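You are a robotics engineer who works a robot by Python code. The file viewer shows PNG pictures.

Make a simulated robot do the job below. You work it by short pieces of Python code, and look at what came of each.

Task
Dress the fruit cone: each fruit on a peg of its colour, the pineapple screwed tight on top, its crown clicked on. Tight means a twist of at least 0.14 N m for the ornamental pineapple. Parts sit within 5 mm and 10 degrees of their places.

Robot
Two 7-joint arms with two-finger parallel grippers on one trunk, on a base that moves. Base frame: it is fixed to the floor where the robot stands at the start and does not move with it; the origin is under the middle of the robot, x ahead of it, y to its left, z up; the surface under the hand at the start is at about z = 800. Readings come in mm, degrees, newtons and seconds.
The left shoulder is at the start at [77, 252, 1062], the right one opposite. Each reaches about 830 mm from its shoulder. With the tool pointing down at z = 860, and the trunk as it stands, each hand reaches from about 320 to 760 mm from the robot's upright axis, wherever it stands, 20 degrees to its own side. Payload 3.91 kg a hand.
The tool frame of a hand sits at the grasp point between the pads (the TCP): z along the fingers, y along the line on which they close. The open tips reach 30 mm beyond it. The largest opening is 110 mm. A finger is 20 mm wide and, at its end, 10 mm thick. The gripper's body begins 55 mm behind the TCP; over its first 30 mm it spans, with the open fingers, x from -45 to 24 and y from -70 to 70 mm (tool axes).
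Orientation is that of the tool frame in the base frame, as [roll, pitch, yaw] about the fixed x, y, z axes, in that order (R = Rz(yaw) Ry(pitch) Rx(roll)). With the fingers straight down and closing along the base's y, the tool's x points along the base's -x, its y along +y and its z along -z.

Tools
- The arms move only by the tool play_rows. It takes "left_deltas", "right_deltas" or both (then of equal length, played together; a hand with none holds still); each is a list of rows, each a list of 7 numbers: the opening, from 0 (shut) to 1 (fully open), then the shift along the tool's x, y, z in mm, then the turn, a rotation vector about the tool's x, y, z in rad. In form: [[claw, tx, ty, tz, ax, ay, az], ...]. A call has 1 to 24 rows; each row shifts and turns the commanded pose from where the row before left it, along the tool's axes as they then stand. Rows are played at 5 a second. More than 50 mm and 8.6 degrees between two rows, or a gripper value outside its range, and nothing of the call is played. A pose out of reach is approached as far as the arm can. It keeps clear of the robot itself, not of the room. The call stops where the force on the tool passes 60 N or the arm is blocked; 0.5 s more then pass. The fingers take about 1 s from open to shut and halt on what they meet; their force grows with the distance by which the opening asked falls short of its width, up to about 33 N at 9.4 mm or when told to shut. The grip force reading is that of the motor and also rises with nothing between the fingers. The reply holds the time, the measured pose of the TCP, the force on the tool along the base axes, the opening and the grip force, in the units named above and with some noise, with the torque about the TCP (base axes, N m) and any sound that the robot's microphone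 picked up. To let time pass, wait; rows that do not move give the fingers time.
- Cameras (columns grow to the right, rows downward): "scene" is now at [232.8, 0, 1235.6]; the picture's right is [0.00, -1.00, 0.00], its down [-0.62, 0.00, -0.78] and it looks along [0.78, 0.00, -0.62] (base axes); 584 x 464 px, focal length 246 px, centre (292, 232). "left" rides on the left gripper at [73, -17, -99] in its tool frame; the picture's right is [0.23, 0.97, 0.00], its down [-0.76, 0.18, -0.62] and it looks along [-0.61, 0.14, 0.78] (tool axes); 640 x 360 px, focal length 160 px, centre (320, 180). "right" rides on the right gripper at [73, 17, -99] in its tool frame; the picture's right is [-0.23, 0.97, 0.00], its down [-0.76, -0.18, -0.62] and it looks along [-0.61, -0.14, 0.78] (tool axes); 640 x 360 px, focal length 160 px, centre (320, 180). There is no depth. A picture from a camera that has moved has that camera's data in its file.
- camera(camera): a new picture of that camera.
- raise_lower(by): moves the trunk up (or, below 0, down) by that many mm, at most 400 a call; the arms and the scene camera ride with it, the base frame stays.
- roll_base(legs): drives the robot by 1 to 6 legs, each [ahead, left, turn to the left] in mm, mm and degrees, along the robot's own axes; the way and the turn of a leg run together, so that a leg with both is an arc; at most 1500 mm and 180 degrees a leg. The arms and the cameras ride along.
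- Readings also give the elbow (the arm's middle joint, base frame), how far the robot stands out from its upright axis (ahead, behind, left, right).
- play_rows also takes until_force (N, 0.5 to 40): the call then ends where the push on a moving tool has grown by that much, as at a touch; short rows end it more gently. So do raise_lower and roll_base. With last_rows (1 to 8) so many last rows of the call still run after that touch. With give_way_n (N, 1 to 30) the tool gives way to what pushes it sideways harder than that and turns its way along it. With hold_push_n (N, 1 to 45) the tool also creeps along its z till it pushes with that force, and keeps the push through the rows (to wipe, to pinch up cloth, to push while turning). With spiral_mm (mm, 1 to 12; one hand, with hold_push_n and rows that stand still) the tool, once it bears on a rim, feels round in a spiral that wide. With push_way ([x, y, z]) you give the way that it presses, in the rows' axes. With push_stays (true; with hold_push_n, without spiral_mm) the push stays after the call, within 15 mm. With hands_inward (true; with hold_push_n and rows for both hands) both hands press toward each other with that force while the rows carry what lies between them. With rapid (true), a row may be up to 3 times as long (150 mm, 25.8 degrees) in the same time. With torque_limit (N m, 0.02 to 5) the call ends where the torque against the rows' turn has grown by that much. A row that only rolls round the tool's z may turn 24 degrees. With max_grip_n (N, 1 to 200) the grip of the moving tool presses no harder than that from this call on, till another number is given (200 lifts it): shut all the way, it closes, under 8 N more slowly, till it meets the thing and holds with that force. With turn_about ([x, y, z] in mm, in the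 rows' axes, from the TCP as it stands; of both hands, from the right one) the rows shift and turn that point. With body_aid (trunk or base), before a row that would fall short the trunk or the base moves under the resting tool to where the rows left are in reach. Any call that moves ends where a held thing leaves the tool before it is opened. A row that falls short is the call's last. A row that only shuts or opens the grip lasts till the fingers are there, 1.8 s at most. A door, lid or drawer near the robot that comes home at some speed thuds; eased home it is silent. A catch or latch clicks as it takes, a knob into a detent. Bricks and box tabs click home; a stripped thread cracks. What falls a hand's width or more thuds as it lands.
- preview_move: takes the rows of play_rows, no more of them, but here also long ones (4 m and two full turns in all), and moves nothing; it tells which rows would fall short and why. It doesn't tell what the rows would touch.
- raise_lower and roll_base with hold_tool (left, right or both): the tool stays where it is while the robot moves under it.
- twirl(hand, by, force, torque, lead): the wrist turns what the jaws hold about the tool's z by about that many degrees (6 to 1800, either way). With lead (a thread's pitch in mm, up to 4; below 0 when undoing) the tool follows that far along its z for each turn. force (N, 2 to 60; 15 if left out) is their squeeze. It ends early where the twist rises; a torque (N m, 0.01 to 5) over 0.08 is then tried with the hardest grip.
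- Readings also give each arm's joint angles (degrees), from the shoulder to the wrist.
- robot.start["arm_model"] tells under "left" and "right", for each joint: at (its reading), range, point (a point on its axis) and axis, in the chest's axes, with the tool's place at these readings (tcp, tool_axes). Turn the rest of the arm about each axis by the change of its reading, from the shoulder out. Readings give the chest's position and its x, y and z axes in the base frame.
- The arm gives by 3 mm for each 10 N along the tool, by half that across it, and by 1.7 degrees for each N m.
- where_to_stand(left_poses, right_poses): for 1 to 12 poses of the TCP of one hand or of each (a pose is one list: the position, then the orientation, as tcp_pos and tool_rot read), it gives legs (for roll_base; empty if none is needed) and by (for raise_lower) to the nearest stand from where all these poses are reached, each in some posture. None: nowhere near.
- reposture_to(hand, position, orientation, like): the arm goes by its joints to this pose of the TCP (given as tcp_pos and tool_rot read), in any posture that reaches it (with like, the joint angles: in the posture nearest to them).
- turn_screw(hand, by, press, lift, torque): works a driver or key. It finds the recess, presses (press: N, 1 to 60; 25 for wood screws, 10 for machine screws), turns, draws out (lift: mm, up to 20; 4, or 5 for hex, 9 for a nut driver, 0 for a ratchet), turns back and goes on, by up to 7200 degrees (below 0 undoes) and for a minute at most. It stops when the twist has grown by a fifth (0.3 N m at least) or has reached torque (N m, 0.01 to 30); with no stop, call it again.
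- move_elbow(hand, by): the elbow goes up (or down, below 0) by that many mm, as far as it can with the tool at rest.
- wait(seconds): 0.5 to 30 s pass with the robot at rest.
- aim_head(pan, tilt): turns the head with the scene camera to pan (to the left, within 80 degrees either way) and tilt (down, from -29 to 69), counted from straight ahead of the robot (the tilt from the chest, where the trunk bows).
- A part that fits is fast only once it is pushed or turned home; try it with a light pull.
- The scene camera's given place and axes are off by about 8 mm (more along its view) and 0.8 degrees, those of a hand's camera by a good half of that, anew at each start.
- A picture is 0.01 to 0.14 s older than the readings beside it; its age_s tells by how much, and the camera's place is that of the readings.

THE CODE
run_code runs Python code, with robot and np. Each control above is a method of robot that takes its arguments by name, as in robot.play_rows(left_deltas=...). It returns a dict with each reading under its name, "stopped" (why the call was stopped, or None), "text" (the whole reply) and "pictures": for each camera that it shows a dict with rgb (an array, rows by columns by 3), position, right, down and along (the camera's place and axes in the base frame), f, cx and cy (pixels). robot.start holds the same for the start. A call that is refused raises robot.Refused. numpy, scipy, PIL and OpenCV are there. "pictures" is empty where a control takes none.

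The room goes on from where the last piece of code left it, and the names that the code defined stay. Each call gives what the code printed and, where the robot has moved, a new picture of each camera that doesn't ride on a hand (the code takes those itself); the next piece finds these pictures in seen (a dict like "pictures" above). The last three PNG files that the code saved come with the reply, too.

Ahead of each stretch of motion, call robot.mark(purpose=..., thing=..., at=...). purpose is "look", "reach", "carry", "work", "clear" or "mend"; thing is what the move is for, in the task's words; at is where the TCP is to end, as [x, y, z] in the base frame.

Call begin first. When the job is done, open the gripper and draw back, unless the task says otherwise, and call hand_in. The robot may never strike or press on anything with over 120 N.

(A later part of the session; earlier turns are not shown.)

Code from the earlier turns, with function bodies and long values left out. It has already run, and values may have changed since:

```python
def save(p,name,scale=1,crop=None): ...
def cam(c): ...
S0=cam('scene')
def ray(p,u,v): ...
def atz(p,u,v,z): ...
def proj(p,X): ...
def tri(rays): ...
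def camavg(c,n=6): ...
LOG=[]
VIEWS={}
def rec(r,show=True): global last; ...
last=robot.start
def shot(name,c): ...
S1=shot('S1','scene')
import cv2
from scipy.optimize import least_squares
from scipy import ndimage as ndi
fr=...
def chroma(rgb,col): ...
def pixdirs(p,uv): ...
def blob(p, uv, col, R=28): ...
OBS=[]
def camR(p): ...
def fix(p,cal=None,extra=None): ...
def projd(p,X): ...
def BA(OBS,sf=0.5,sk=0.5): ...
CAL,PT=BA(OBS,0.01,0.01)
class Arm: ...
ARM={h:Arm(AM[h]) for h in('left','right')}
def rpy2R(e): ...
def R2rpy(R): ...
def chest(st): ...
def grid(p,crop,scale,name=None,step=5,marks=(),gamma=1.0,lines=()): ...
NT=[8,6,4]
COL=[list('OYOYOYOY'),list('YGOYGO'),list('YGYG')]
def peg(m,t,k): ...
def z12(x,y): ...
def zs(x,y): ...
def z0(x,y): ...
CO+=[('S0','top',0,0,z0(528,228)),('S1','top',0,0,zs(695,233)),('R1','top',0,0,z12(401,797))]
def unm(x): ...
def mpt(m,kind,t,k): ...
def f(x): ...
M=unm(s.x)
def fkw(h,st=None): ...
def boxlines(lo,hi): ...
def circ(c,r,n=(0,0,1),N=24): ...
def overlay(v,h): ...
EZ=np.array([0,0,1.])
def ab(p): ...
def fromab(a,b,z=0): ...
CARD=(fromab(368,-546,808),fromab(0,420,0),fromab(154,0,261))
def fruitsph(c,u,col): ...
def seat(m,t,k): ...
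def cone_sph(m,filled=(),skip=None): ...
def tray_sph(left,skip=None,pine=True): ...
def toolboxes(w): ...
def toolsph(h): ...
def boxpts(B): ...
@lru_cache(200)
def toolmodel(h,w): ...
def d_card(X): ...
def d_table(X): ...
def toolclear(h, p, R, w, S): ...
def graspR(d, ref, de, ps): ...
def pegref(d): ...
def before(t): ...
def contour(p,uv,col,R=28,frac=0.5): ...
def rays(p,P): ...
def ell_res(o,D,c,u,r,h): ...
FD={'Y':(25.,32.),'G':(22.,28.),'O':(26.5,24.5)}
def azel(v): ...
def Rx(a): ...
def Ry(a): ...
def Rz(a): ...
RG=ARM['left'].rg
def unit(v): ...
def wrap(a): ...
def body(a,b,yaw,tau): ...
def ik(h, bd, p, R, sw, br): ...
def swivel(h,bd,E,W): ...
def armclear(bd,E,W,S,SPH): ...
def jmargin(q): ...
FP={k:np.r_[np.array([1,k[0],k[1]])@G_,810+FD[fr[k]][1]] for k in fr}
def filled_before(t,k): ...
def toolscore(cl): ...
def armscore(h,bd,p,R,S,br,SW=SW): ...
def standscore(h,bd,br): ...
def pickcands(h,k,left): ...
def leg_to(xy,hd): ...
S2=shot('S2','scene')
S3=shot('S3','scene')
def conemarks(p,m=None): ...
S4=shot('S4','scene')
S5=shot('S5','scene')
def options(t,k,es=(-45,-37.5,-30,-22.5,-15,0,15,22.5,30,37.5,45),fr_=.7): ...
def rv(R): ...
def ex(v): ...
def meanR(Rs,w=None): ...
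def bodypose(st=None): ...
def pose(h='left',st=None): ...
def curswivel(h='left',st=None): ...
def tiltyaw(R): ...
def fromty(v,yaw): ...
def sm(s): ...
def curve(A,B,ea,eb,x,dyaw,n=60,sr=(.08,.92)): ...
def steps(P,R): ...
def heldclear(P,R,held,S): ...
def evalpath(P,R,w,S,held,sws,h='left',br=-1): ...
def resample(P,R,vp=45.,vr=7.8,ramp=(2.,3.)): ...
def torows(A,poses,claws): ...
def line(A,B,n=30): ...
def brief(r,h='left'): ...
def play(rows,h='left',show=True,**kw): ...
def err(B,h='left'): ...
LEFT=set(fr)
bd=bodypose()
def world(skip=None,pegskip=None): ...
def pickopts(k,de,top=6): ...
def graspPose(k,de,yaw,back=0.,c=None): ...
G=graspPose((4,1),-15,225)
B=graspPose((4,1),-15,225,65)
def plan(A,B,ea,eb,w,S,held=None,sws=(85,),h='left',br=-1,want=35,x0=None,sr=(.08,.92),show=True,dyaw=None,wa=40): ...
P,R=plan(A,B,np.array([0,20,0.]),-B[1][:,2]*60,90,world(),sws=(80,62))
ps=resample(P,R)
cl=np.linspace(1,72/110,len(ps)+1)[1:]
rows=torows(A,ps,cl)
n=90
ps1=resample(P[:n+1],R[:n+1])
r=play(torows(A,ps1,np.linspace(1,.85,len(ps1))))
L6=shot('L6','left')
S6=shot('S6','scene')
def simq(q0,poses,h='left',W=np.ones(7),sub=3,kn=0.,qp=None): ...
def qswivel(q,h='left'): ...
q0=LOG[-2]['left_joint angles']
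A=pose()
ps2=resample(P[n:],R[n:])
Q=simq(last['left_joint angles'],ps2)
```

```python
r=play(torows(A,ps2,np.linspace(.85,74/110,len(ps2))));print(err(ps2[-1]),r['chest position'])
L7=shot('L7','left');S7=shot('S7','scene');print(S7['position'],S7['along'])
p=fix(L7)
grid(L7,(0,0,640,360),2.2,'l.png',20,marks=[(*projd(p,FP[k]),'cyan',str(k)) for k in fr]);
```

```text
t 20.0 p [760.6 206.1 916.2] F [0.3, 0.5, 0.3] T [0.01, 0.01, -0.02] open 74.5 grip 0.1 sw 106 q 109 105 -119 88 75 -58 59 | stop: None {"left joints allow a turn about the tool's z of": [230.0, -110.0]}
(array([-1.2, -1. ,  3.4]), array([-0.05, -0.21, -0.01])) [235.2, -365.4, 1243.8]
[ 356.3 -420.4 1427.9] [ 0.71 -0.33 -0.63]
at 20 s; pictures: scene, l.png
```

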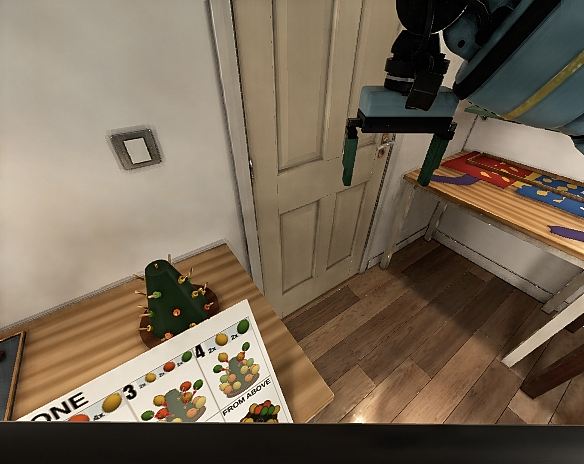

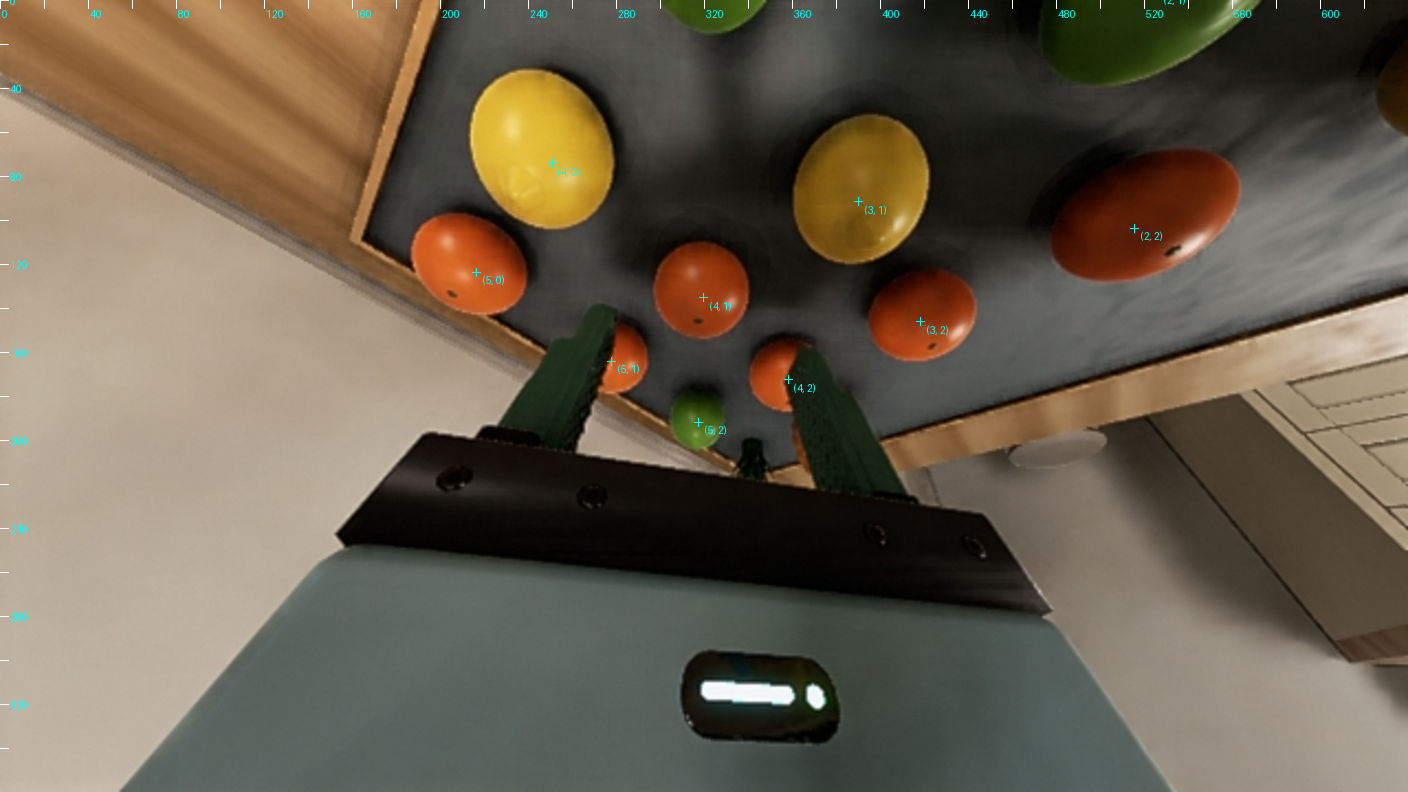

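```python
SC={3:S3,4:S4,5:S5,6:S6,7:S7,0:S0,1:S1,2:S2}
for i in(1,2,3,5,6,7):
    p=SC[i];c,C=chest(p['state']);print(i,C.T@(p['position']-c),R2rpy(C.T@camR(p)),R2rpy(C))
for n in('L6','L7'):
    p=VIEWS[n];st=p['state'];t,R_,_,_=fkw('left',st);tr=np.array(st['left_tcp_pos']);Rr=rpy2R(st['left_tool_rot'])
    print(n,'cam in FK',R_.T@(p['position']-t),R2rpy(R_.T@camR(p)),'reading-FK',tr-t)
L7b=cam('left');print(L7b['position'],L7['position'],np.abs(L7b['rgb'].astype(int)-L7['rgb']).mean(),L7b['age_s'],L7['age_s'])
S7b=cam('scene');print(S7b['position'],seen['scene']['position'])
print(last['text'])
grid(L7,(190,15,450,210),5.5,'l.png',10);
```

```text
1 [ 91.18   0.4  206.67] [-116.51    0.    -90.  ] [ 0.   12.17 -0.  ]
2 [ 90.25  -0.16 205.44] [-116.51   -0.    -89.99] [ -0.06  12.04 -24.63]
3 [ 90.85  -0.65 207.14] [-116.51   -0.    -90.  ] [  0.    12.1  -24.68]
5 [ 90.85  -0.56 206.94] [-116.6    -0.01  -89.93] [ -0.    12.1  -24.68]
6 [ 91.04  -0.54 206.8 ] [-116.72   -0.01  -89.94] [  0.    11.98 -24.68]
7 [ 90.76   0.58 208.2 ] [-116.4    -0.02  -89.93] [  0.    12.29 -24.68]
L6 cam in FK [  73.5   -18.94 -100.4 ] [-38.63  -0.04  76.93] reading-FK [ 0.07 -0.72  0.72]
L7 cam in FK [ 73.22 -17.38 -99.57] [-38.57   0.06  76.7 ] reading-FK [ 0.92 -0.91  0.78]
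[703.4 125.4 991.3] [703.4 125.4 991.3] 7.045490451388889 0.043 0.043
[ 356.3 -420.4 1427.9] [ 356.3 -420.4 1427.9]
time: 20.0
left_tcp_pos: [760.5, 205.1, 915.1]
left_tool_rot: [-179.9, 15.0, -135.0]
left_contact_force: [0.3, 0.5, 0.3]
left_wrist_torque: [0.01, 0.01, -0.02]
left_opening: 74.5
left_grip_force: 0.1
left_joint angles: [108.8, 105.3, -119.2, 87.6, 75.1, -58.4, 59.1]
left_elbow: [439.7, 177.8, 1218.1]
right_tcp_pos: [599.6, -687.1, 1271.2]
right_tool_rot: [179.9, 0.1, 155.2]
right_contact_force: [0.4, -0.4, -0.1]
right_wrist_torque: [-0.02, 0.0, -0.01]
right_opening: 110.0
right_grip_force: 0.1
right_joint angles: [116.4, 26.6, -71.4, 86.0, -78.1, 115.2, -115.9]
right_elbow: [367.9, -841.1, 1326.8]
left joints allow a turn about the tool's z of: [230.0, -110.0]
trunk travel left (down, up): [-494.0, 20.0]
robot x, y, heading: [237.5, -362.8, -24.8]
stands out: [516.0, 280.0, 770.0, 452.0]
chest position: [235.2, -365.4, 1243.8]
chest axes: [[0.8879, -0.4079, -0.2129], [0.4175, 0.9087, 0.0], [0.1935, -0.0889, 0.9771]]
head pan, tilt: [0.1, 38.7]
stops so far: 1
at 20 s; pictures: l.png
```

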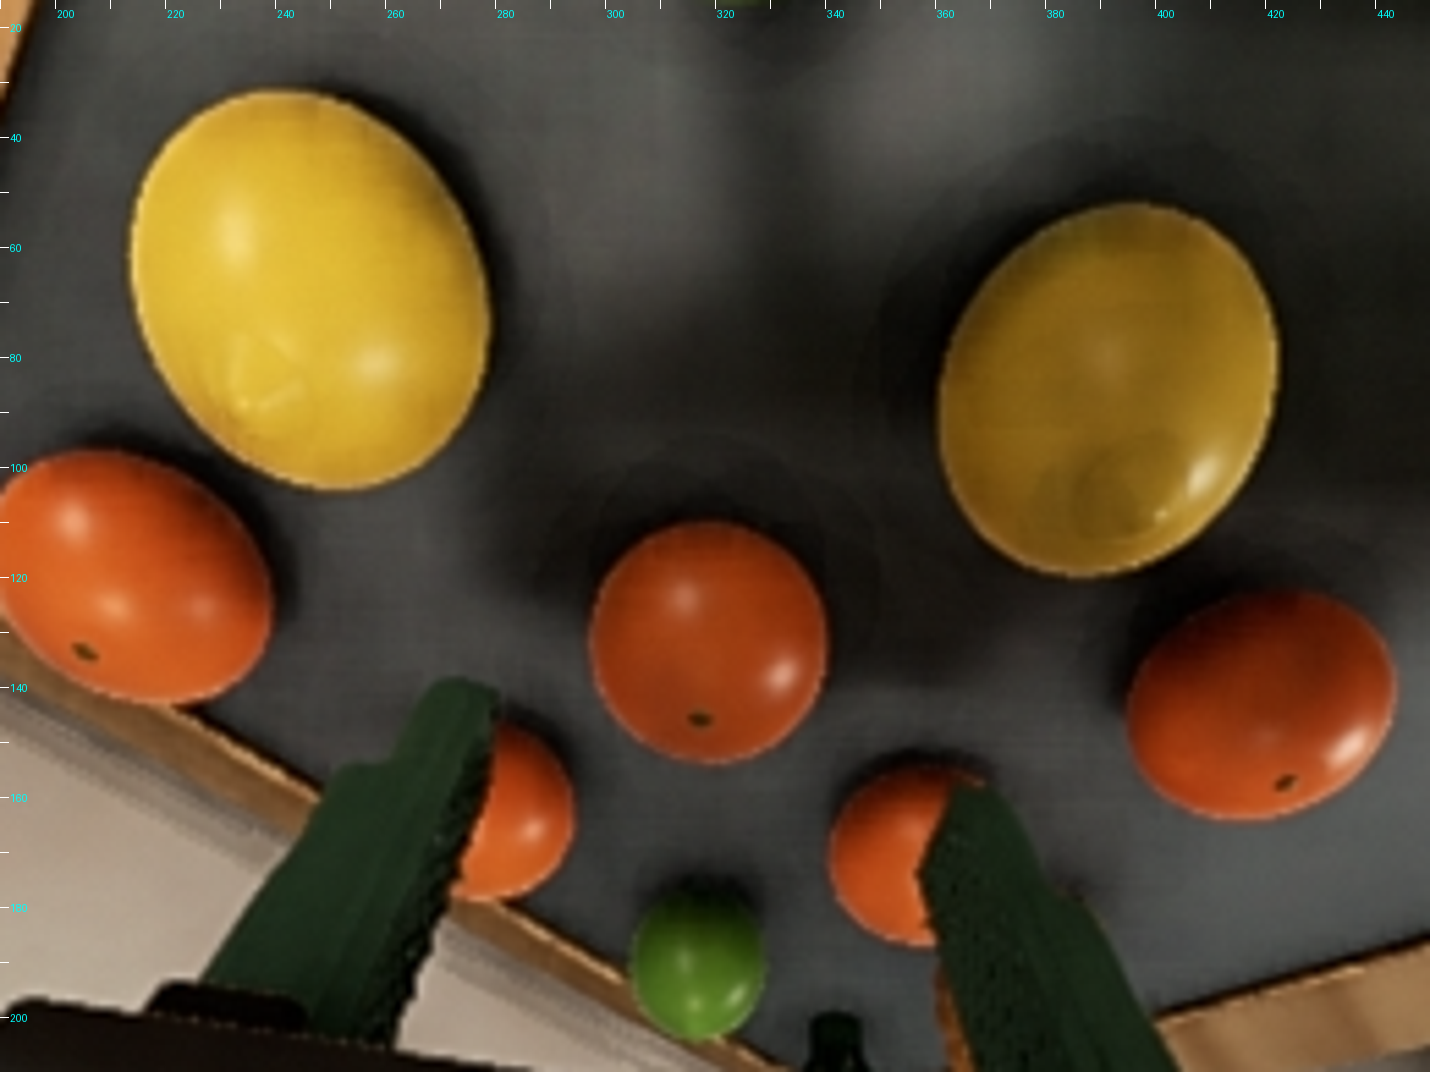

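```python
g1=cv2.cvtColor(L7['rgb'],cv2.COLOR_RGB2GRAY).astype(np.float32);g2=cv2.cvtColor(L7b['rgb'],cv2.COLOR_RGB2GRAY).astype(np.float32)
print('shift',cv2.phaseCorrelate(g1[20:190,190:460],g2[20:190,190:460]),g1.mean(),g2.mean())
def bodypose(st=None):
    st=st or LOG[-1];c,C=chest(st);e=R2rpy(C);L=[s for s in LOG if s['robot x, y, heading'][:2]==st['robot x, y, heading'][:2] or np.abs(np.array(s['robot x, y, heading'])-st['robot x, y, heading']).max()<.6]
    L=[s for s in L if abs(R2rpy(chest(s)[1])[1]-e[1])<1.5];f=np.array([3*np.cos(np.radians(e[2])),3*np.sin(np.radians(e[2])),-4.2])
    return np.mean([np.array(s['chest position'])+f*(e[1]-R2rpy(chest(s)[1])[1]) for s in L],0),C
def pose(h='left',st=None):
    c,C=bodypose(st);st=st or LOG[-1];p,R,P,A=ARM[h].fk(st[h+'_joint angles'])
    return .8*(C@p+c)+.2*np.array(st[h+'_tcp_pos']),meanR([C@R,rpy2R(st[h+'_tool_rot'])],[2,1])
MOUNT={'left':(np.array([73,-17.,-99]),rpy2R([-38.55,0,76.87])),'right':(np.array([73,17.,-99]),rpy2R([-38.55,0,103.13]))}
def nominal(p):
    # the camera's given pose, cleaned with the joint readings
    if p['cam']=='scene': return p['position'],camR(p)
    t,R=pose(p['cam'],p['state']);m,Rm=MOUNT[p['cam']]
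    return .85*(t+R@m)+.15*p['position'],meanR([R@Rm,camR(p)],[3,1])
def fix(p,cal=None,extra=None):
    if 'nom' not in p: p['nom']=nominal(p)
    e=(cal or CAL)[p['cam']];o,R=p['nom'];q=dict(p)
    o=o+R@e[:3];R=R@ex(np.radians(e[3:6]))
    if extra is not None: o=o+extra[:3];R=ex(np.radians(extra[3:6]))@R
    q['position']=o;q['right'],q['down'],q['along']=R.T;q['f']=p['f']*(1+e[6]/100);return q
def toolof(p):
    # tool pose that goes with a hand picture
    if 'nom' not in p: p['nom']=nominal(p)
    o,R=p['nom'];m,Rm=MOUNT[p['cam']];Rt=R@Rm.T;return o-Rt@m,Rt
def silhouette(p,c,u,r,h,n=48):
    T=np.eye(3)+(r/h-1)*np.outer(u,u);o=T@(p['position']-c);D=np.linalg.norm(o)
    X=circ(o*r*r/D**2,r*np.sqrt(1-r*r/D**2),o,n)[:-1]@np.linalg.inv(T).T+c;return proj(p,X)
def handmask(p,grow=3):
    m=np.zeros(p['rgb'].shape[:2],np.uint8)
    if p['cam']=='scene': m[420:]=1;return m
    t,R=toolof(p);q=fix(p);B=toolboxes(p['state'][p['cam']+'_opening'])[:5].copy();B[4]=[(-27,-57,-100),(24,57,-56)]
    for lo,hi in B:
        X=np.concatenate(boxlines(lo,hi))@R.T+t;uv=proj(q,X);cv2.fillConvexPoly(m,cv2.convexHull(np.round(uv).astype(np.int32)),1)
    return cv2.dilate(m,np.ones((2*grow+1,2*grow+1),np.uint8))
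def edges(p,U,mask,span=4.,col=None,minc=6):
    f=p['rgb'].astype(np.float32);T=np.roll(U,-1,0)-np.roll(U,1,0);N=unit(np.c_[T[:,1],-T[:,0]])
    if ((U-U.mean(0))*N).sum()<0: N=-N
    s=np.arange(-span,span+.01,.25);Q=U[:,None]+N[:,None]*s[:,None];H,W=f.shape[:2]
    ok=(Q[...,0].min(1)>1)&(Q[...,0].max(1)<W-1)&(Q[...,1].min(1)>1)&(Q[...,1].max(1)<H-1)
    ui=np.clip(U.astype(int),0,[W-1,H-1]);ok&=mask[ui[:,1],ui[:,0]]==0
    V=np.stack([ndi.map_coordinates(f[...,c],[Q[...,1]-.5,Q[...,0]-.5],order=3,mode='nearest') for c in range(3)],-1)
    g=np.linalg.norm(ndi.gaussian_filter1d(V,2,axis=1,order=1),axis=-1)*4
    if col: g=g*(ndi.gaussian_filter1d(chroma(V,col),4,axis=1,order=1)<-.3)
    i=g.argmax(1);ok&=(i>0)&(i<len(s)-1)&(g.max(1)>minc);i=np.clip(i,1,len(s)-2);j=np.arange(len(U))
    a,b,c=g[j,i-1],g[j,i],g[j,i+1];off=s[i]+.25*np.clip((a-c)/(2*(a-2*b+c)-1e-9),-1,1)
    return (U+N*off[:,None])[ok]
def fruit_edges(vn,keys,span=4.):
    p=VIEWS[vn];q=fix(p);hm=handmask(p);out={}
    sil={k:silhouette(q,FP[k],EZ,*FD[fr[k]]) for k in keys if (FP[k]-q['position'])@q['along']>60}
    card=np.array([CARD[0],CARD[0]+CARD[1],CARD[0]+CARD[1]+CARD[2],CARD[0]+CARD[2]])
    for k,U in sil.items():
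        m=hm.copy()
        for k2,U2 in sil.items():
            if k2!=k and np.linalg.norm(FP[k2]-q['position'])<np.linalg.norm(FP[k]-q['position']): cv2.fillConvexPoly(m,np.round(U2.mean(0)+(U2-U2.mean(0))*1.2).astype(np.int32),1)
        s=np.linspace(0,1,60)[:,None]
        if d_card(q['position']+(FP[k]-q['position'])*s).min()<22: continue
        E=edges(p,U,m,span,fr[k])
        if len(E)>=20: out[k]=E
    return out
def BA2(FE,pts=(),sf=.01,show=True):
    global CAL
    keys=sorted({k for v in FE for k in FE[v]});vs=sorted(set(FE)|{o[0] for o in pts});cs=['scene','left','right'];pk=sorted({o[1] for o in pts})
    sg={'scene':[6,6,12,.6,.6,.6,sf,1],'left':[3,3,5,.4,.4,.4,sf,1],'right':[3,3,5,.4,.4,.4,sf,1]}
    n1=24+6*len(vs);n2=n1+3*len(keys)
    def un(x): return {c:x[8*i:8*i+8] for i,c in enumerate(cs)},x[24:n1].reshape(-1,6),dict(zip(keys,x[n1:n2].reshape(-1,3))),dict(zip('YGO',x[n2:n2+6].reshape(3,2))),x[n2+6:n2+9],dict(zip(pk,x[n2+9:].reshape(-1,3)))
    def f(x,split=False):
        cal,exx,X,sz,bias,Pp=un(x);r=[];per={}
        for i,v in enumerate(vs):
            q=fix(VIEWS[v],cal,exx[i]);rr=[]
            for k,E in FE.get(v,{}).items():
                o,D=rays(q,E);px=q['f']*np.linalg.norm(X[k]-o)/((X[k]-o)@q['along'])**2 if False else q['f']/((X[k]-o)@q['along'])
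                rr.append((ell_res(o,D,X[k],EZ,*sz[fr[k]])*px-bias[cs.index(q['cam'])])/.6)
            for o in pts:
                if o[0]==v: rr.append((proj(q,Pp[o[1]])-o[2])/o[3])
            per[v]=np.concatenate(rr);r.append(per[v])
        if split: return per
        for c in cs: r.append(cal[c]/sg[c])
        r.append((exx/[.5,.5,.5,.05,.05,.05]).ravel()*2);r.append(bias/.3)
        for col in 'YGO':
            z=np.array([X[k][2] for k in keys if fr[k]==col]);r.append((z-z.mean())/.15)
        return np.concatenate(r)
    x0=np.r_[np.concatenate([CAL[c] for c in cs]),np.zeros(6*len(vs)),np.concatenate([FP[k] for k in keys]),np.concatenate([FD[c] for c in 'YGO']),np.zeros(3),np.concatenate([PT[k] for k in pk]) if pk else []]
    s=least_squares(f,x0,loss='soft_l1',max_nfev=25);cal,exx,X,sz,bias,Pp=un(s.x)
    if show:
        for i,(v,e) in enumerate(f(s.x,True).items()): print(v,len(e),'med px',(np.median(np.abs(e))*.6).round(2),exx[i].round(2))
        print(cal,sz,bias)
    return cal,X,sz,Pp
PTS=[o for o in OBS if o[1] in('tFL','tFR','trFL','trFR','cBL','cBR','cTL','cTR')]
for it in range(2):
    FE={v:fruit_edges(v,list(fr),(6. if v=='L7' else 3.) if it==0 else 2.) for v in('L0','L1','L2','L3','L6','L7','R0','R1','S0','S1','S2')}
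    if it==0: FE['S0']={k:e for k,e in FE['S0'].items() if k!=(1,2)};FE['S1']={k:e for k,e in FE['S1'].items() if k!=(5,2)}
    CAL,X,sz,Pp=BA2(FE,PTS,show=it==1);FP.update(X);FD.update({k:tuple(v) for k,v in sz.items()})
for k in fr: print(k,fr[k],FP[k].round(1),end='; ')
```

```text
shift ((0.005427262231279428, -0.014127788764000115), 0.9863222599618229) 95.822815 103.0824
L0 408 med px 0.13 [-0.75  0.04 -0.03  0.    0.03 -0.  ]
L1 713 med px 0.13 [ 0.11  0.13 -0.07  0.01 -0.01  0.02]
L2 710 med px 0.12 [-0.12 -0.01 -0.22 -0.02  0.02  0.02]
L3 576 med px 0.13 [ 0.14 -0.03  0.03 -0.   -0.01 -0.01]
L6 628 med px 0.15 [ 0.1  -0.03  0.07  0.   -0.   -0.02]
L7 389 med px 0.17 [ 0.05 -0.1   0.26  0.01  0.01  0.  ]
R0 545 med px 0.13 [-0.05  0.02  0.17  0.01 -0.01 -0.  ]
R1 613 med px 0.1 [ 0.05 -0.01 -0.2  -0.02  0.01  0.  ]
S0 788 med px 0.13 [-0.07  0.04  0.03  0.   -0.01  0.  ]
S1 850 med px 0.13 [ 0.03 -0.01 -0.03 -0.    0.01  0.  ]
S2 94 med px 0.09 [ 0.02 -0.03 -0.01 -0.   -0.   -0.  ]
{'scene': array([ -4.19,   7.26, -19.55,  -0.79,  -0.14,  -0.32,  -0.  ,   0.  ]), 'left': array([-1.49,  1.07, -2.12,  0.16,  0.01,  0.15,  0.  , -0.  ]), 'right': array([ 2.54, -0.75,  9.84, -0.26, -0.39,  0.19,  0.  ,  0.  ])} {'Y': array([24.72, 31.24]), 'G': array([21.99, 28.82]), 'O': array([26.15, 23.61])} [-0.02  0.01  0.04]
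(0, 0) Y [457.3  78.2 838.4]; (0, 1) Y [442.9 167.  838.4]; (0, 2) G [428.2 256.1 833.2]; (1, 0) Y [541.3  91.7 838.4]; (1, 1) Y [526.9 180.7 838.4]; (1, 2) Y [512.5 269.5 838.4]; (2, 0) Y [625.2 105.3 838.4]; (2, 1) G [610.5 194.4 832.8]; (2, 2) O [596.5 283.3 831.6]; (3, 0) G [708.5 118.9 833.1]; (3, 1) Y [695.  208.  838.4]; (3, 2) O [680.7 296.8 831.7]; (4, 0) Y [793.3 132.5 838.4]; (4, 1) O [778.9 221.4 831.8]; (4, 2) O [764.8 310.5 831.7]; (5, 0) O [877.2 146.  831.8]; (5, 1) O [862.9 235.1 831.7]; (5, 2) G [849.3 324.2 833.2];
at 20 s; pictures: none, as the robot has not moved
```

```python
bd=bodypose();print(err(ps2[-1]))
A=pose();G=graspPose((4,1),-15,225)
ps=resample(*line(A,G),vp=25);print(len(ps))
r=play(torows(A,ps,72/110));print(err(G))
r=play([[0,0,0,0,0,0,0]]);print(err(G))
L8=shot('L8','left');p=fix(L8)
grid(L8,(220,70,460,250),5.5,'l.png',10,lines=[(silhouette(p,FP[4,1],EZ,*FD['O']),'cyan')],marks=[proj(p,FP[4,1]+EZ*FD['O'][1])]);
```

```text
(array([-1.6, -0.8,  2.3]), array([ 0.01, -0.15,  0.  ]))
5
t 21.5 p [777.4 219.7 847.1] F [0.5, -0.4, 0.4] T [-0.01, 0.03, 0.0] open 72.2 grip 0.2 sw 127 q 102 92 -133 73 88 -40 57 | stop: None {"left joints allow a turn about the tool's z of": [230.0, -110.0]}
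(array([ 1.4,  1.2, -0.1]), array([0.15, 0.03, 0.15]))
t 22.5 p [777.7 219.5 847. ] F [-1.4, 0.6, 0.2] T [-0.02, 0.01, 0.0] open 50.4 grip 33.2 sw 127 q 102 92 -133 73 88 -40 57 | stop: None {'left_mean force': [-0.07, 0.03, -0.01], 'right_mean force': [0.04, -0.17, -0.09], "left joints allow a turn about the tool's z of": [230.0, -110.0]}
(array([ 1.7,  1. , -0.2]), array([ 0.08, -0.04,  0.1 ]))
at 23 s; pictures: scene, l.png
```

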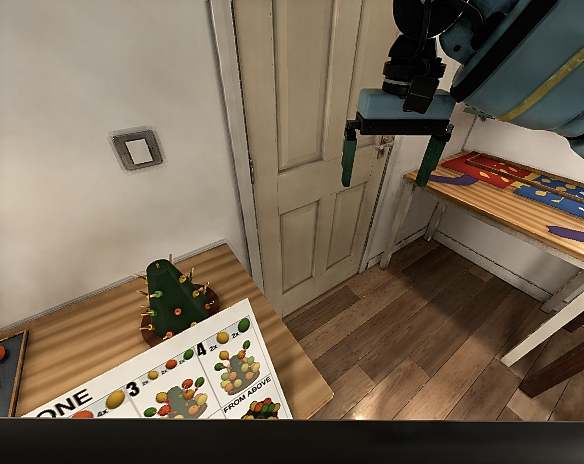

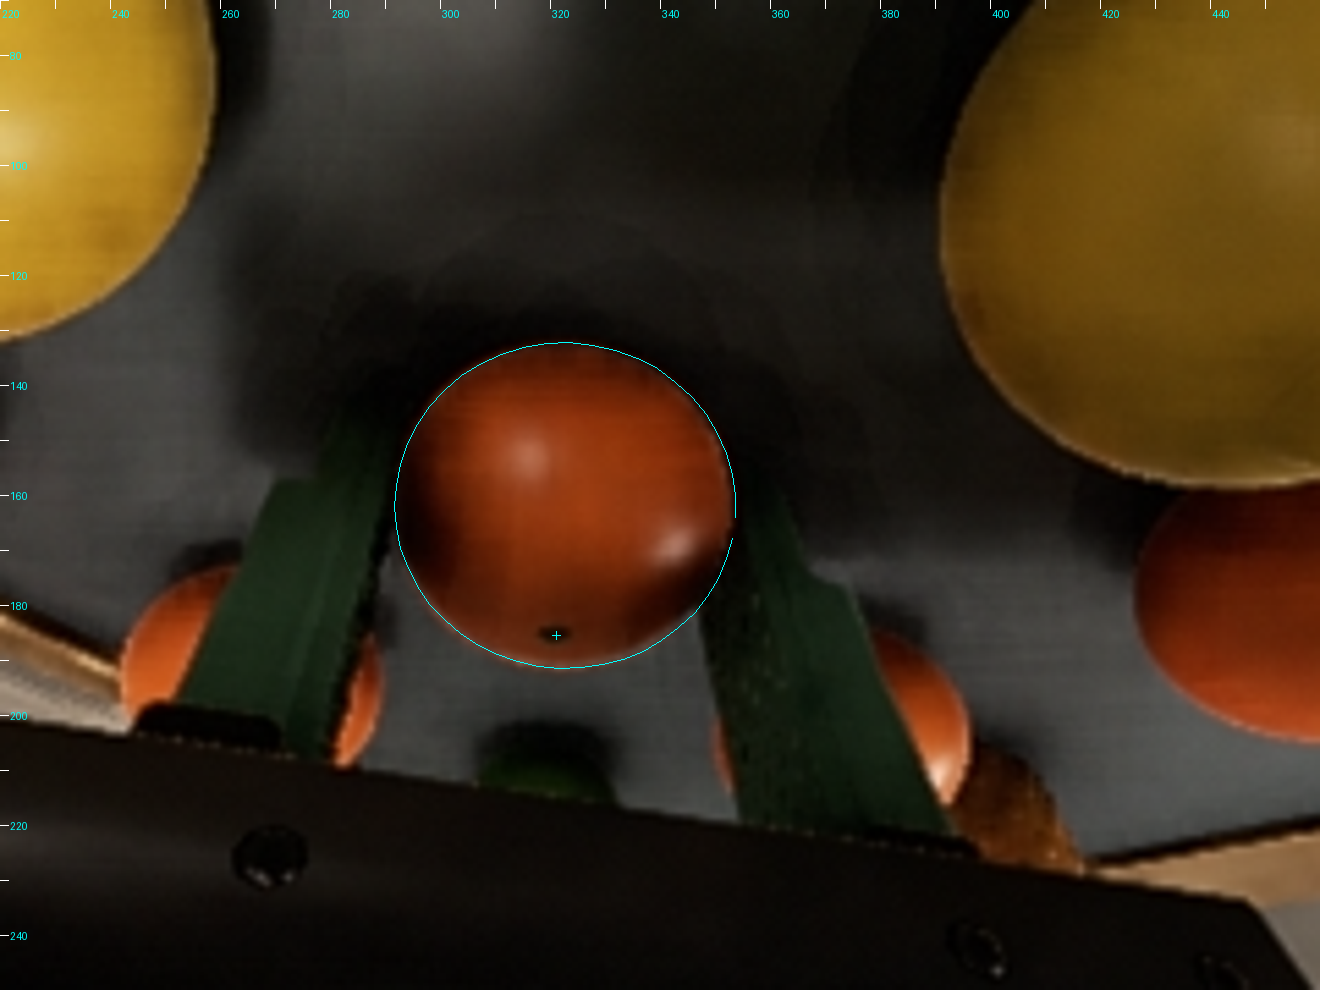

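```python
bd=bodypose();Q=simq(LOG[-3]['left_joint angles'],ps);print('sim',Q[-1].round(),qswivel(Q[-1]),last['chest position'],R2rpy(chest(last)[1]),last['trunk travel left (down, up)'])
CMD=pose()
def adv(cmd,rows):
    p,R=cmd
    for w in rows: p=p+R@np.array(w[1:4]);R=R@ex(w[4:7])
    return p,R
def play(rows,h='left',show=True,**kw):
    global CMD,bd
    r=rec(robot.play_rows(**{h+'_deltas':rows},**kw),False);bd=bodypose()
    if h=='left': CMD=adv(CMD,rows) if not r['stopped'] and not({'hold_push_n','give_way_n'}&set(kw)) else pose()
    if show: brief(r,h)
    return r
def brief(r,h='left'):
    p,R=pose(h);extra={k:v for k,v in r.items() if k not in robot.start and k not in('stops so far','right_mean force') and 'joints allow' not in k};e=err(CMD)
    print('t',r['time'],'p',p.round(1),'e',*e[0],'|',*e[1],'F',r[h+'_contact_force'],'T',r[h+'_wrist_torque'],'open',r[h+'_opening'],'sw',int(curswivel(h)),'q',*np.round(r[h+'_joint angles']).astype(int),'| stop:',r['stopped'],extra or '')
_jm=jmargin
def jmargin(q):
    m=np.minimum(q-RG[:,0],RG[:,1]-q)
    if FREE_SH: m[...,[0,2]]=99
    return m
FREE_SH=True
def check(ps,S,q0=None,h='left',show=True):
    Q=simq(q0 if q0 is not None else last[h+'_joint angles'],ps,h);c,C=bd;Sb=S[S[:,2]+S[:,3]>940];da=[];ds=[];er=[]
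    for q,(p,R) in zip(Q,ps):
        t,Rr,Pj,Aj=ARM[h].fk(q);Pj=Pj@C.T+c;a,b=armclear(bd,Pj[3],Pj[5],Pj[1],Sb);da.append(a);ds.append(b);er.append(np.linalg.norm(C@t+c-p))
    if show: print(' sim arm',*np.array(da)[::2].astype(int),'end',int(da[-1]),'self',int(min(ds)),'jm',np.minimum(Q-RG[:,0],RG[:,1]-Q).min(0).astype(int),'err',round(max(er),1),'sw',*[int(qswivel(q,h)) for q in Q[::-3][::-1]],'q',*Q[-1].round().astype(int))
    return Q,np.array(da)
def grasped(k):
    p,R=pose();c=R.T@(FP[k]-p);c[1]=0;return dict(col=fr[k],c=c,u=R.T@EZ,k=k)
def heldsph(H): return np.array(fruitsph(H['c'],H['u'],H['col']))
BOT={'Y':30.,'G':25.,'O':23.3}
def tipof(t,k): b,d=peg(M,t,k);return b+d*M['L'],d
def pegPose(t,k,H,de,ps_,gap):
    # pose at which the fruit's hole is gap mm short of the peg's tip
    tip,d=tipof(t,k);R=graspR(d,pegref(d),de,ps_)[0];u=R@H['u'];ax=np.cross(u,d);R=ex(unit(ax)*np.arcsin(np.linalg.norm(ax)))@R if np.linalg.norm(ax)>1e-6 else R
    return tip+d*(gap+BOT[H['col']])-R@H['c'],R
HELD=grasped((4,1));print(HELD);LEFT.discard((4,1))
M['e']=[45.]*3
B=pegPose(0,0,HELD,-15,180,30);tip,d=tipof(0,0)
P,R=plan(CMD,B,np.array([0,0,70.]),d*40,52,world(),heldsph(HELD),sws=(100,125));ps=resample(P,R);print(len(ps),B[0]);check(ps,world())
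print(robot.preview_move(left_deltas=torows(CMD,ps,0))['text'])
```

```text
sim [ 105.   93. -135.   74.   87.  -40.   57.] 126.34632147756895 [234.0, -363.6, 1248.2] [  0.    11.38 -24.68] [-497.0, 17.0]
{'col': 'O', 'c': array([ 1.84,  0.  , 15.3 ]), 'u': array([-0.26,  0.  , -0.97]), 'k': (4, 1)}
len 437 turn 50 cost 493 | tool -4 31 29 26 30 43 53 72 71 67 61 57 54 46 24 | arm 114 125 129 128 124 118 112 106 100 94 88 82 76 71 65 | self 114 reach 61 jm 39 q6 56 ztop 942
12 [ 871.52 -147.58  916.54]
 sim arm 133 135 124 112 86 84 end 87 self 116 jm [59 48 16 59 28 45 93] err 0.0 sw 107 109 113 115 q 97 60 -115 62 136 -65 79
every row is in reach
at 23 s; pictures: scene
```

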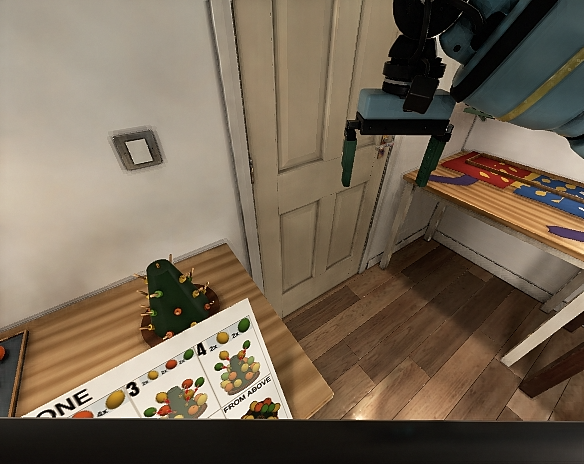

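```python
robot.mark(purpose='carry',thing='orange',at=pegPose(0,0,HELD,-15,180,-26)[0].round().tolist())
r=play(torows(CMD,ps,0))
L9=shot('L9','left');S9=shot('S9','scene');p=fix(L9);t,R_=toolof(L9)
grid(L9,(140,0,500,220),4,'l.png',10,lines=[(silhouette(p,t+R_@HELD['c'],R_@HELD['u'],*FD['O']),'cyan')],marks=conemarks(p)+[proj(p,t+R_@(HELD['c']+HELD['u']*FD['O'][1]))],gamma=.75);
```

```text
t 25.4 p [ 871.3 -147.5  917.9] e -0.2 0.1 1.3 | 0.36 0.21 0.05 F [0.0, -0.2, 1.0] T [-0.04, -0.05, 0.01] open 50.4 sw 112 q 95 61 -112 63 133 -66 80 | stop: None
at 25 s; pictures: scene, l.png
```

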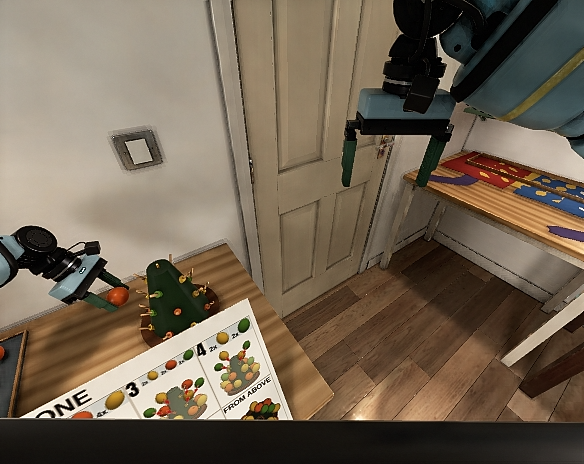

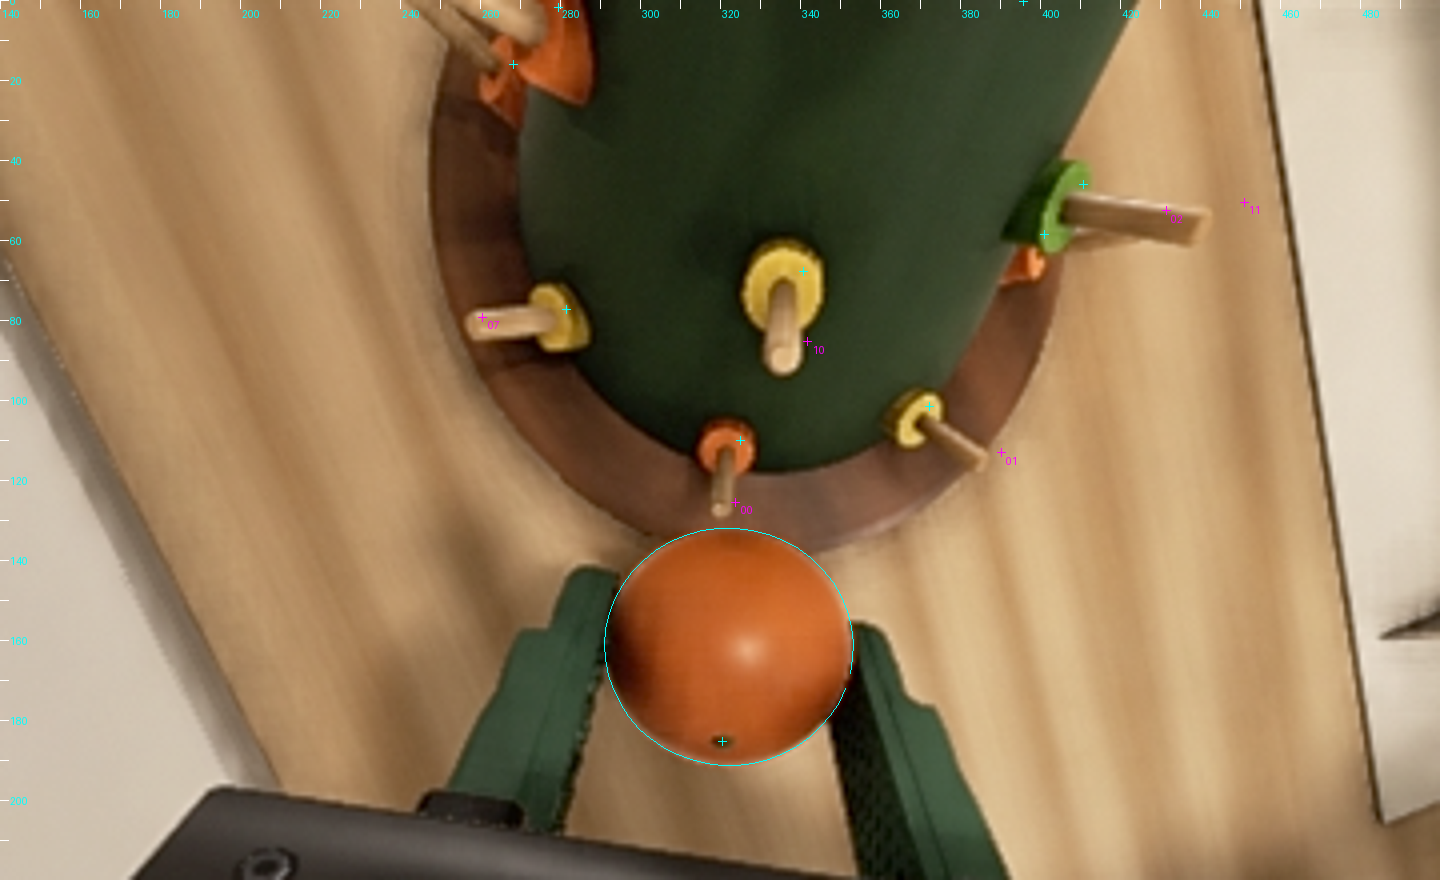

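```python
MK=['cx','cy','phi0','phi1','phi2','r0','r1','r2','z0','z1','z2','e','L','top','rt','rbot','zb','rb','rc','rp']
def unm(x): return dict(c=np.array(x[0:2]),phi=np.array(x[2:5]),r=np.array(x[5:8]),z=np.array(x[8:11]),e=[x[11]]*3,L=x[12],top=x[13],rt=x[14],rbot=x[15],zb=x[16],rb=x[17],rc=x[18],rp=x[19])
def pk_(m): return np.r_[m['c'],m['phi'],m['r'],m['z'],m['e'][0],m['L'],m['top'],m['rt'],m['rbot'],m['zb'],m['rb'],m['rc'],m['rp']]
M.update(rt=25.5,rbot=78,zb=815,rb=103,rc=8,rp=2.5)
def z4(x,y): return (140+x/4,y/4)
CL=[('L9',kind,t,k,z4(*xy)) for (t,k),a in {(0,0):((726,452),(721,509)),(0,1):((921,420),(981,462)),(0,7):((552,318),(475,326)),(1,0):((783,288),(784,357)),(1,1):((1066,207),(1203,228))}.items() for kind,xy in zip('ct',a)]
x0=pk_(M)
def f(y):
    x=x0.copy();x[:14]=y;m=unm(x);return np.concatenate([(proj(fix(VIEWS[v]),mpt(m,kind,t,k))-uv)*(1 if v=='L9' else .5) for v,kind,t,k,uv in CO+CL])
s=least_squares(f,x0[:14]);x0[:14]=s.x;M=unm(x0);print(s.x,np.sqrt((s.fun**2).mean()))
def cone_sdf(m,X,filled=()):
    rr=np.linalg.norm(X[...,:2]-m['c'],axis=-1);z=X[...,2];sl=(m['rbot']-m['rt'])/(m['top']-m['zb'])
    d=np.maximum((rr-m['rt']-(m['top']-z)*sl)/np.hypot(1,sl),z-m['top']);d=np.maximum(d,800-z);d=np.minimum(d,np.maximum(rr-m['rb'],z-m['zb']))
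    for t in range(3):
        for k in range(NT[t]):
            b,u=peg(m,t,k);Y=X-b;a=Y@u;rad=np.linalg.norm(Y-a[...,None]*u,axis=-1)
            d=np.minimum(d,np.maximum(rad-m['rc'],np.maximum(a,-16-a)));d=np.minimum(d,np.maximum(rad-m['rp'],np.maximum(a-m['L'],-a)))
            if (t,k) in filled: d=np.minimum(d,np.linalg.norm(Y-u*BOT[COL[t][k]],axis=-1)-FD[COL[t][k]][0]-5)
    return d
def model_edges(m,o):
    # points on the outlines as seen from o, and their tangents
    P=[];T=[];tag=[]
    def ring(c,u,r,n,g):
        a=unit(np.cross(u,[.3,.5,.81]));b=np.cross(u,a);th=np.arange(n)*2*np.pi/n
        P.append(c+r*(np.cos(th)[:,None]*a+np.sin(th)[:,None]*b));T.append(-np.sin(th)[:,None]*a+np.cos(th)[:,None]*b);tag.extend([g]*n)
    c=np.r_[m['c'],0];ring(c+EZ*m['zb'],EZ,m['rb'],60,'base');ring(c+EZ*m['zb'],EZ,m['rbot'],48,'foot');ring(c+EZ*m['top'],EZ,m['rt'],24,'top')
    sl=(m['rbot']-m['rt'])/(m['top']-m['zb']);za=m['top']+m['rt']/sl;v=o[:2]-m['c'];cs=np.clip(sl*(za-o[2])/np.linalg.norm(v),-1,1)
    for sg in(-1,1):
        a=np.arctan2(v[1],v[0])+sg*np.arccos(cs);er=np.array([np.cos(a),np.sin(a),0]);z=np.linspace(m['zb']+8,m['top']-5,24)
        P.append(c+z[:,None]*EZ+((za-z)*sl)[:,None]*er);T.append(np.tile(unit(EZ-sl*er),(24,1)));tag.extend(['side' if abs(cs)<1 else 'none']*24)
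    for t in range(3):
        for k in range(NT[t]):
            b,u=peg(m,t,k);ring(b,u,m['rc'],14,'collar');n=unit(np.cross(u,b-o));w=np.cross(n,u);w*=np.sign(w@(b-o));a=np.array([6,12,18,23,27.])/30*m['L']
            ok=abs(unit(b-o)@u)<.96
            for sg in(-1,1): P.append(b+a[:,None]*u+sg*n*m['rp']);T.append(np.tile(u,(5,1)));tag.extend(['peg' if ok else 'none']*5)
            P.append((b+u*m['L']+w*m['rp']*(-1 if (b-o)@u>0 else 1))[None]);T.append(n[None]);tag.append('tip' if ok else 'none')
    return np.concatenate(P),np.concatenate(T),np.array(tag)
def cone_obs(vn,m,span,filled=None):
    p=VIEWS[vn];q=fix(p);o=q['position'];P,T,tag=model_edges(m,o);filled=p.get('filled',()) if filled is None else filled
    ok=(tag!='none')&((P-o)@q['along']>25);D=unit(o-P);dist=np.linalg.norm(o-P,axis=1);s=np.r_[np.arange(2.5,40,1.5),np.arange(40,260,4.)]
    Xs=P[:,None]+D[:,None]*np.minimum(s,dist[:,None]-5)[...,None];ok&=(cone_sdf(m,Xs,filled).min(1)>-.45)
    s2=np.linspace(0,1,80);ok&=d_card(P[:,None]+(o-P)[:,None]*s2[:,None]).min(1)>5
    U=proj(q,P);Tn=unit(proj(q,P+T*.1)-U);N=np.c_[Tn[:,1],-Tn[:,0]];H,W=p['rgb'].shape[:2];ok&=(U[:,0]>5)&(U[:,0]<W-5)&(U[:,1]>5)&(U[:,1]<H-5)
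    mask=handmask(p)
    if p.get('held') and p['cam']=='left':
        t,R=toolof(p);Hd=p['held'];S=silhouette(q,t+R@Hd['c'],R@Hd['u'],FD[Hd['col']][0]+2,FD[Hd['col']][1]+2);cv2.fillConvexPoly(mask,np.round(S).astype(np.int32),1)
    ui=np.clip(np.nan_to_num(U).astype(int),0,[W-1,H-1]);ok&=mask[ui[:,1],ui[:,0]]==0
    pxmm=q['f']/((P-o)@q['along']);ok&=~(np.isin(tag,['peg','tip'])&(pxmm<.55))
    idx=np.nonzero(ok)[0];s=np.arange(-span,span+.01,.25);Q=U[idx,None]+N[idx,None]*s[:,None];fimg=p['rgb'].astype(np.float32)
    V=np.mean([np.stack([ndi.map_coordinates(fimg[...,c],[(Q+Tn[idx,None]*a)[...,1]-.5,(Q+Tn[idx,None]*a)[...,0]-.5],order=3,mode='nearest') for c in range(3)],-1) for a in(-.6,0,.6)],0)
    g=np.linalg.norm(ndi.gaussian_filter1d(V,1.5,axis=1,order=1),axis=-1)*4;i=g.argmax(1);good=(i>0)&(i<len(s)-1)&(g.max(1)>9);i=np.clip(i,1,len(s)-2);j=np.arange(len(idx))
    a,b,c=g[j,i-1],g[j,i],g[j,i+1];off=s[i]+.25*np.clip((a-c)/(2*(a-2*b+c)-1e-9),-1,1)
    return idx[good],(U[idx]+N[idx]*off[:,None])[good],N[idx][good],tag[idx][good]
def fitcone(views,spans=(2.5,2.,1.5),free=range(20),sv=(.5,.05),show=True,m0=None,exx=None):
    x=pk_(m0 or M);free=list(free);E=np.zeros((len(views),6))
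    for span in spans:
        m=unm(x);obs=[cone_obs(v,m,span) for v in views]
        def f(y,split=False):
            xx=x.copy();xx[free]=y[:len(free)];m=unm(xx);e=y[len(free):].reshape(-1,6);r=[]
            for v,(idx,U,N,tag),ee in zip(views,obs,e):
                q=fix(VIEWS[v],None,ee);P=model_edges(m,q['position'])[0][idx];r.append(((proj(q,P)-U)*N).sum(1)/.35)
            if split: return r
            return np.concatenate(r+[(e/([sv[0]]*3+[sv[1]]*3)).ravel()*3])
        s=least_squares(f,np.r_[x[free],E.ravel()],loss='cauchy',max_nfev=20);x[free]=s.x[:len(free)];E=s.x[len(free):].reshape(-1,6)
    if show:
        for v,r_,e in zip(views,f(s.x,True),E): print(v,len(r_),'med',(np.median(np.abs(r_))*.35).round(2),e.round(2))
        print({k:round(float(v),2) for k,v in zip(MK,x)})
    return unm(x)
L9['held']=HELD
def conelines(vn,m=None):
    m=m or M;q=fix(VIEWS[vn]);P,T,tag=model_edges(m,q['position']);idx,U,N,tg=cone_obs(vn,m,1.5);return [(proj(q,np.array([P[i]-T[i]*1.2,P[i]+T[i]*1.2])),'cyan') for i in idx]
M1=fitcone(['L9','L6','L3','L2','R3','R2','S3','S2'],(4,3,2,1.5))
grid(L9,(220,0,460,150),6,'l.png',10,lines=conelines('L9',M1),gamma=.75);grid(L6,(150,60,290,185),8,'r.png',10,lines=conelines('L6',M1),gamma=.75);
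```

```text
[ 821.67 -283.5    68.51   68.37   69.23   79.15   62.38   44.21  840.98  902.82  964.73   44.31   28.1  1007.11] 0.24561684552175267
L9 192 med 0.24 [-0.47 -0.06 -0.02 -0.25  0.    0.  ]
L6 224 med 0.14 [ 0.23 -0.   -0.01  0.01 -0.01  0.  ]
L3 303 med 0.2 [-0.01 -0.03  0.08 -0.   -0.1  -0.  ]
L2 278 med 0.26 [-0.04  0.08 -0.    0.01  0.    0.  ]
R3 275 med 0.25 [ 0.04 -0.05 -0.02 -0.   -0.1  -0.01]
R2 263 med 0.25 [-0.05  0.02  0.02  0.    0.    0.  ]
S3 245 med 0.2 [ 0.04  0.03 -0.01  0.   -0.   -0.  ]
S2 190 med 0.21 [-0.    0.02 -0.02  0.    0.    0.  ]
{'cx': 821.53, 'cy': -283.98, 'phi0': 68.38, 'phi1': 68.48, 'phi2': 68.36, 'r0': 79.02, 'r1': 62.08, 'r2': 45.22, 'z0': 843.77, 'z1': 904.83, 'z2': 965.86, 'e': 44.79, 'L': 26.97, 'top': 1007.08, 'rt': 25.78, 'rbot': 77.98, 'zb': 815.17, 'rb': 104.74, 'rc': 7.84, 'rp': 2.82}
at 25 s; pictures: l.png, r.png
```

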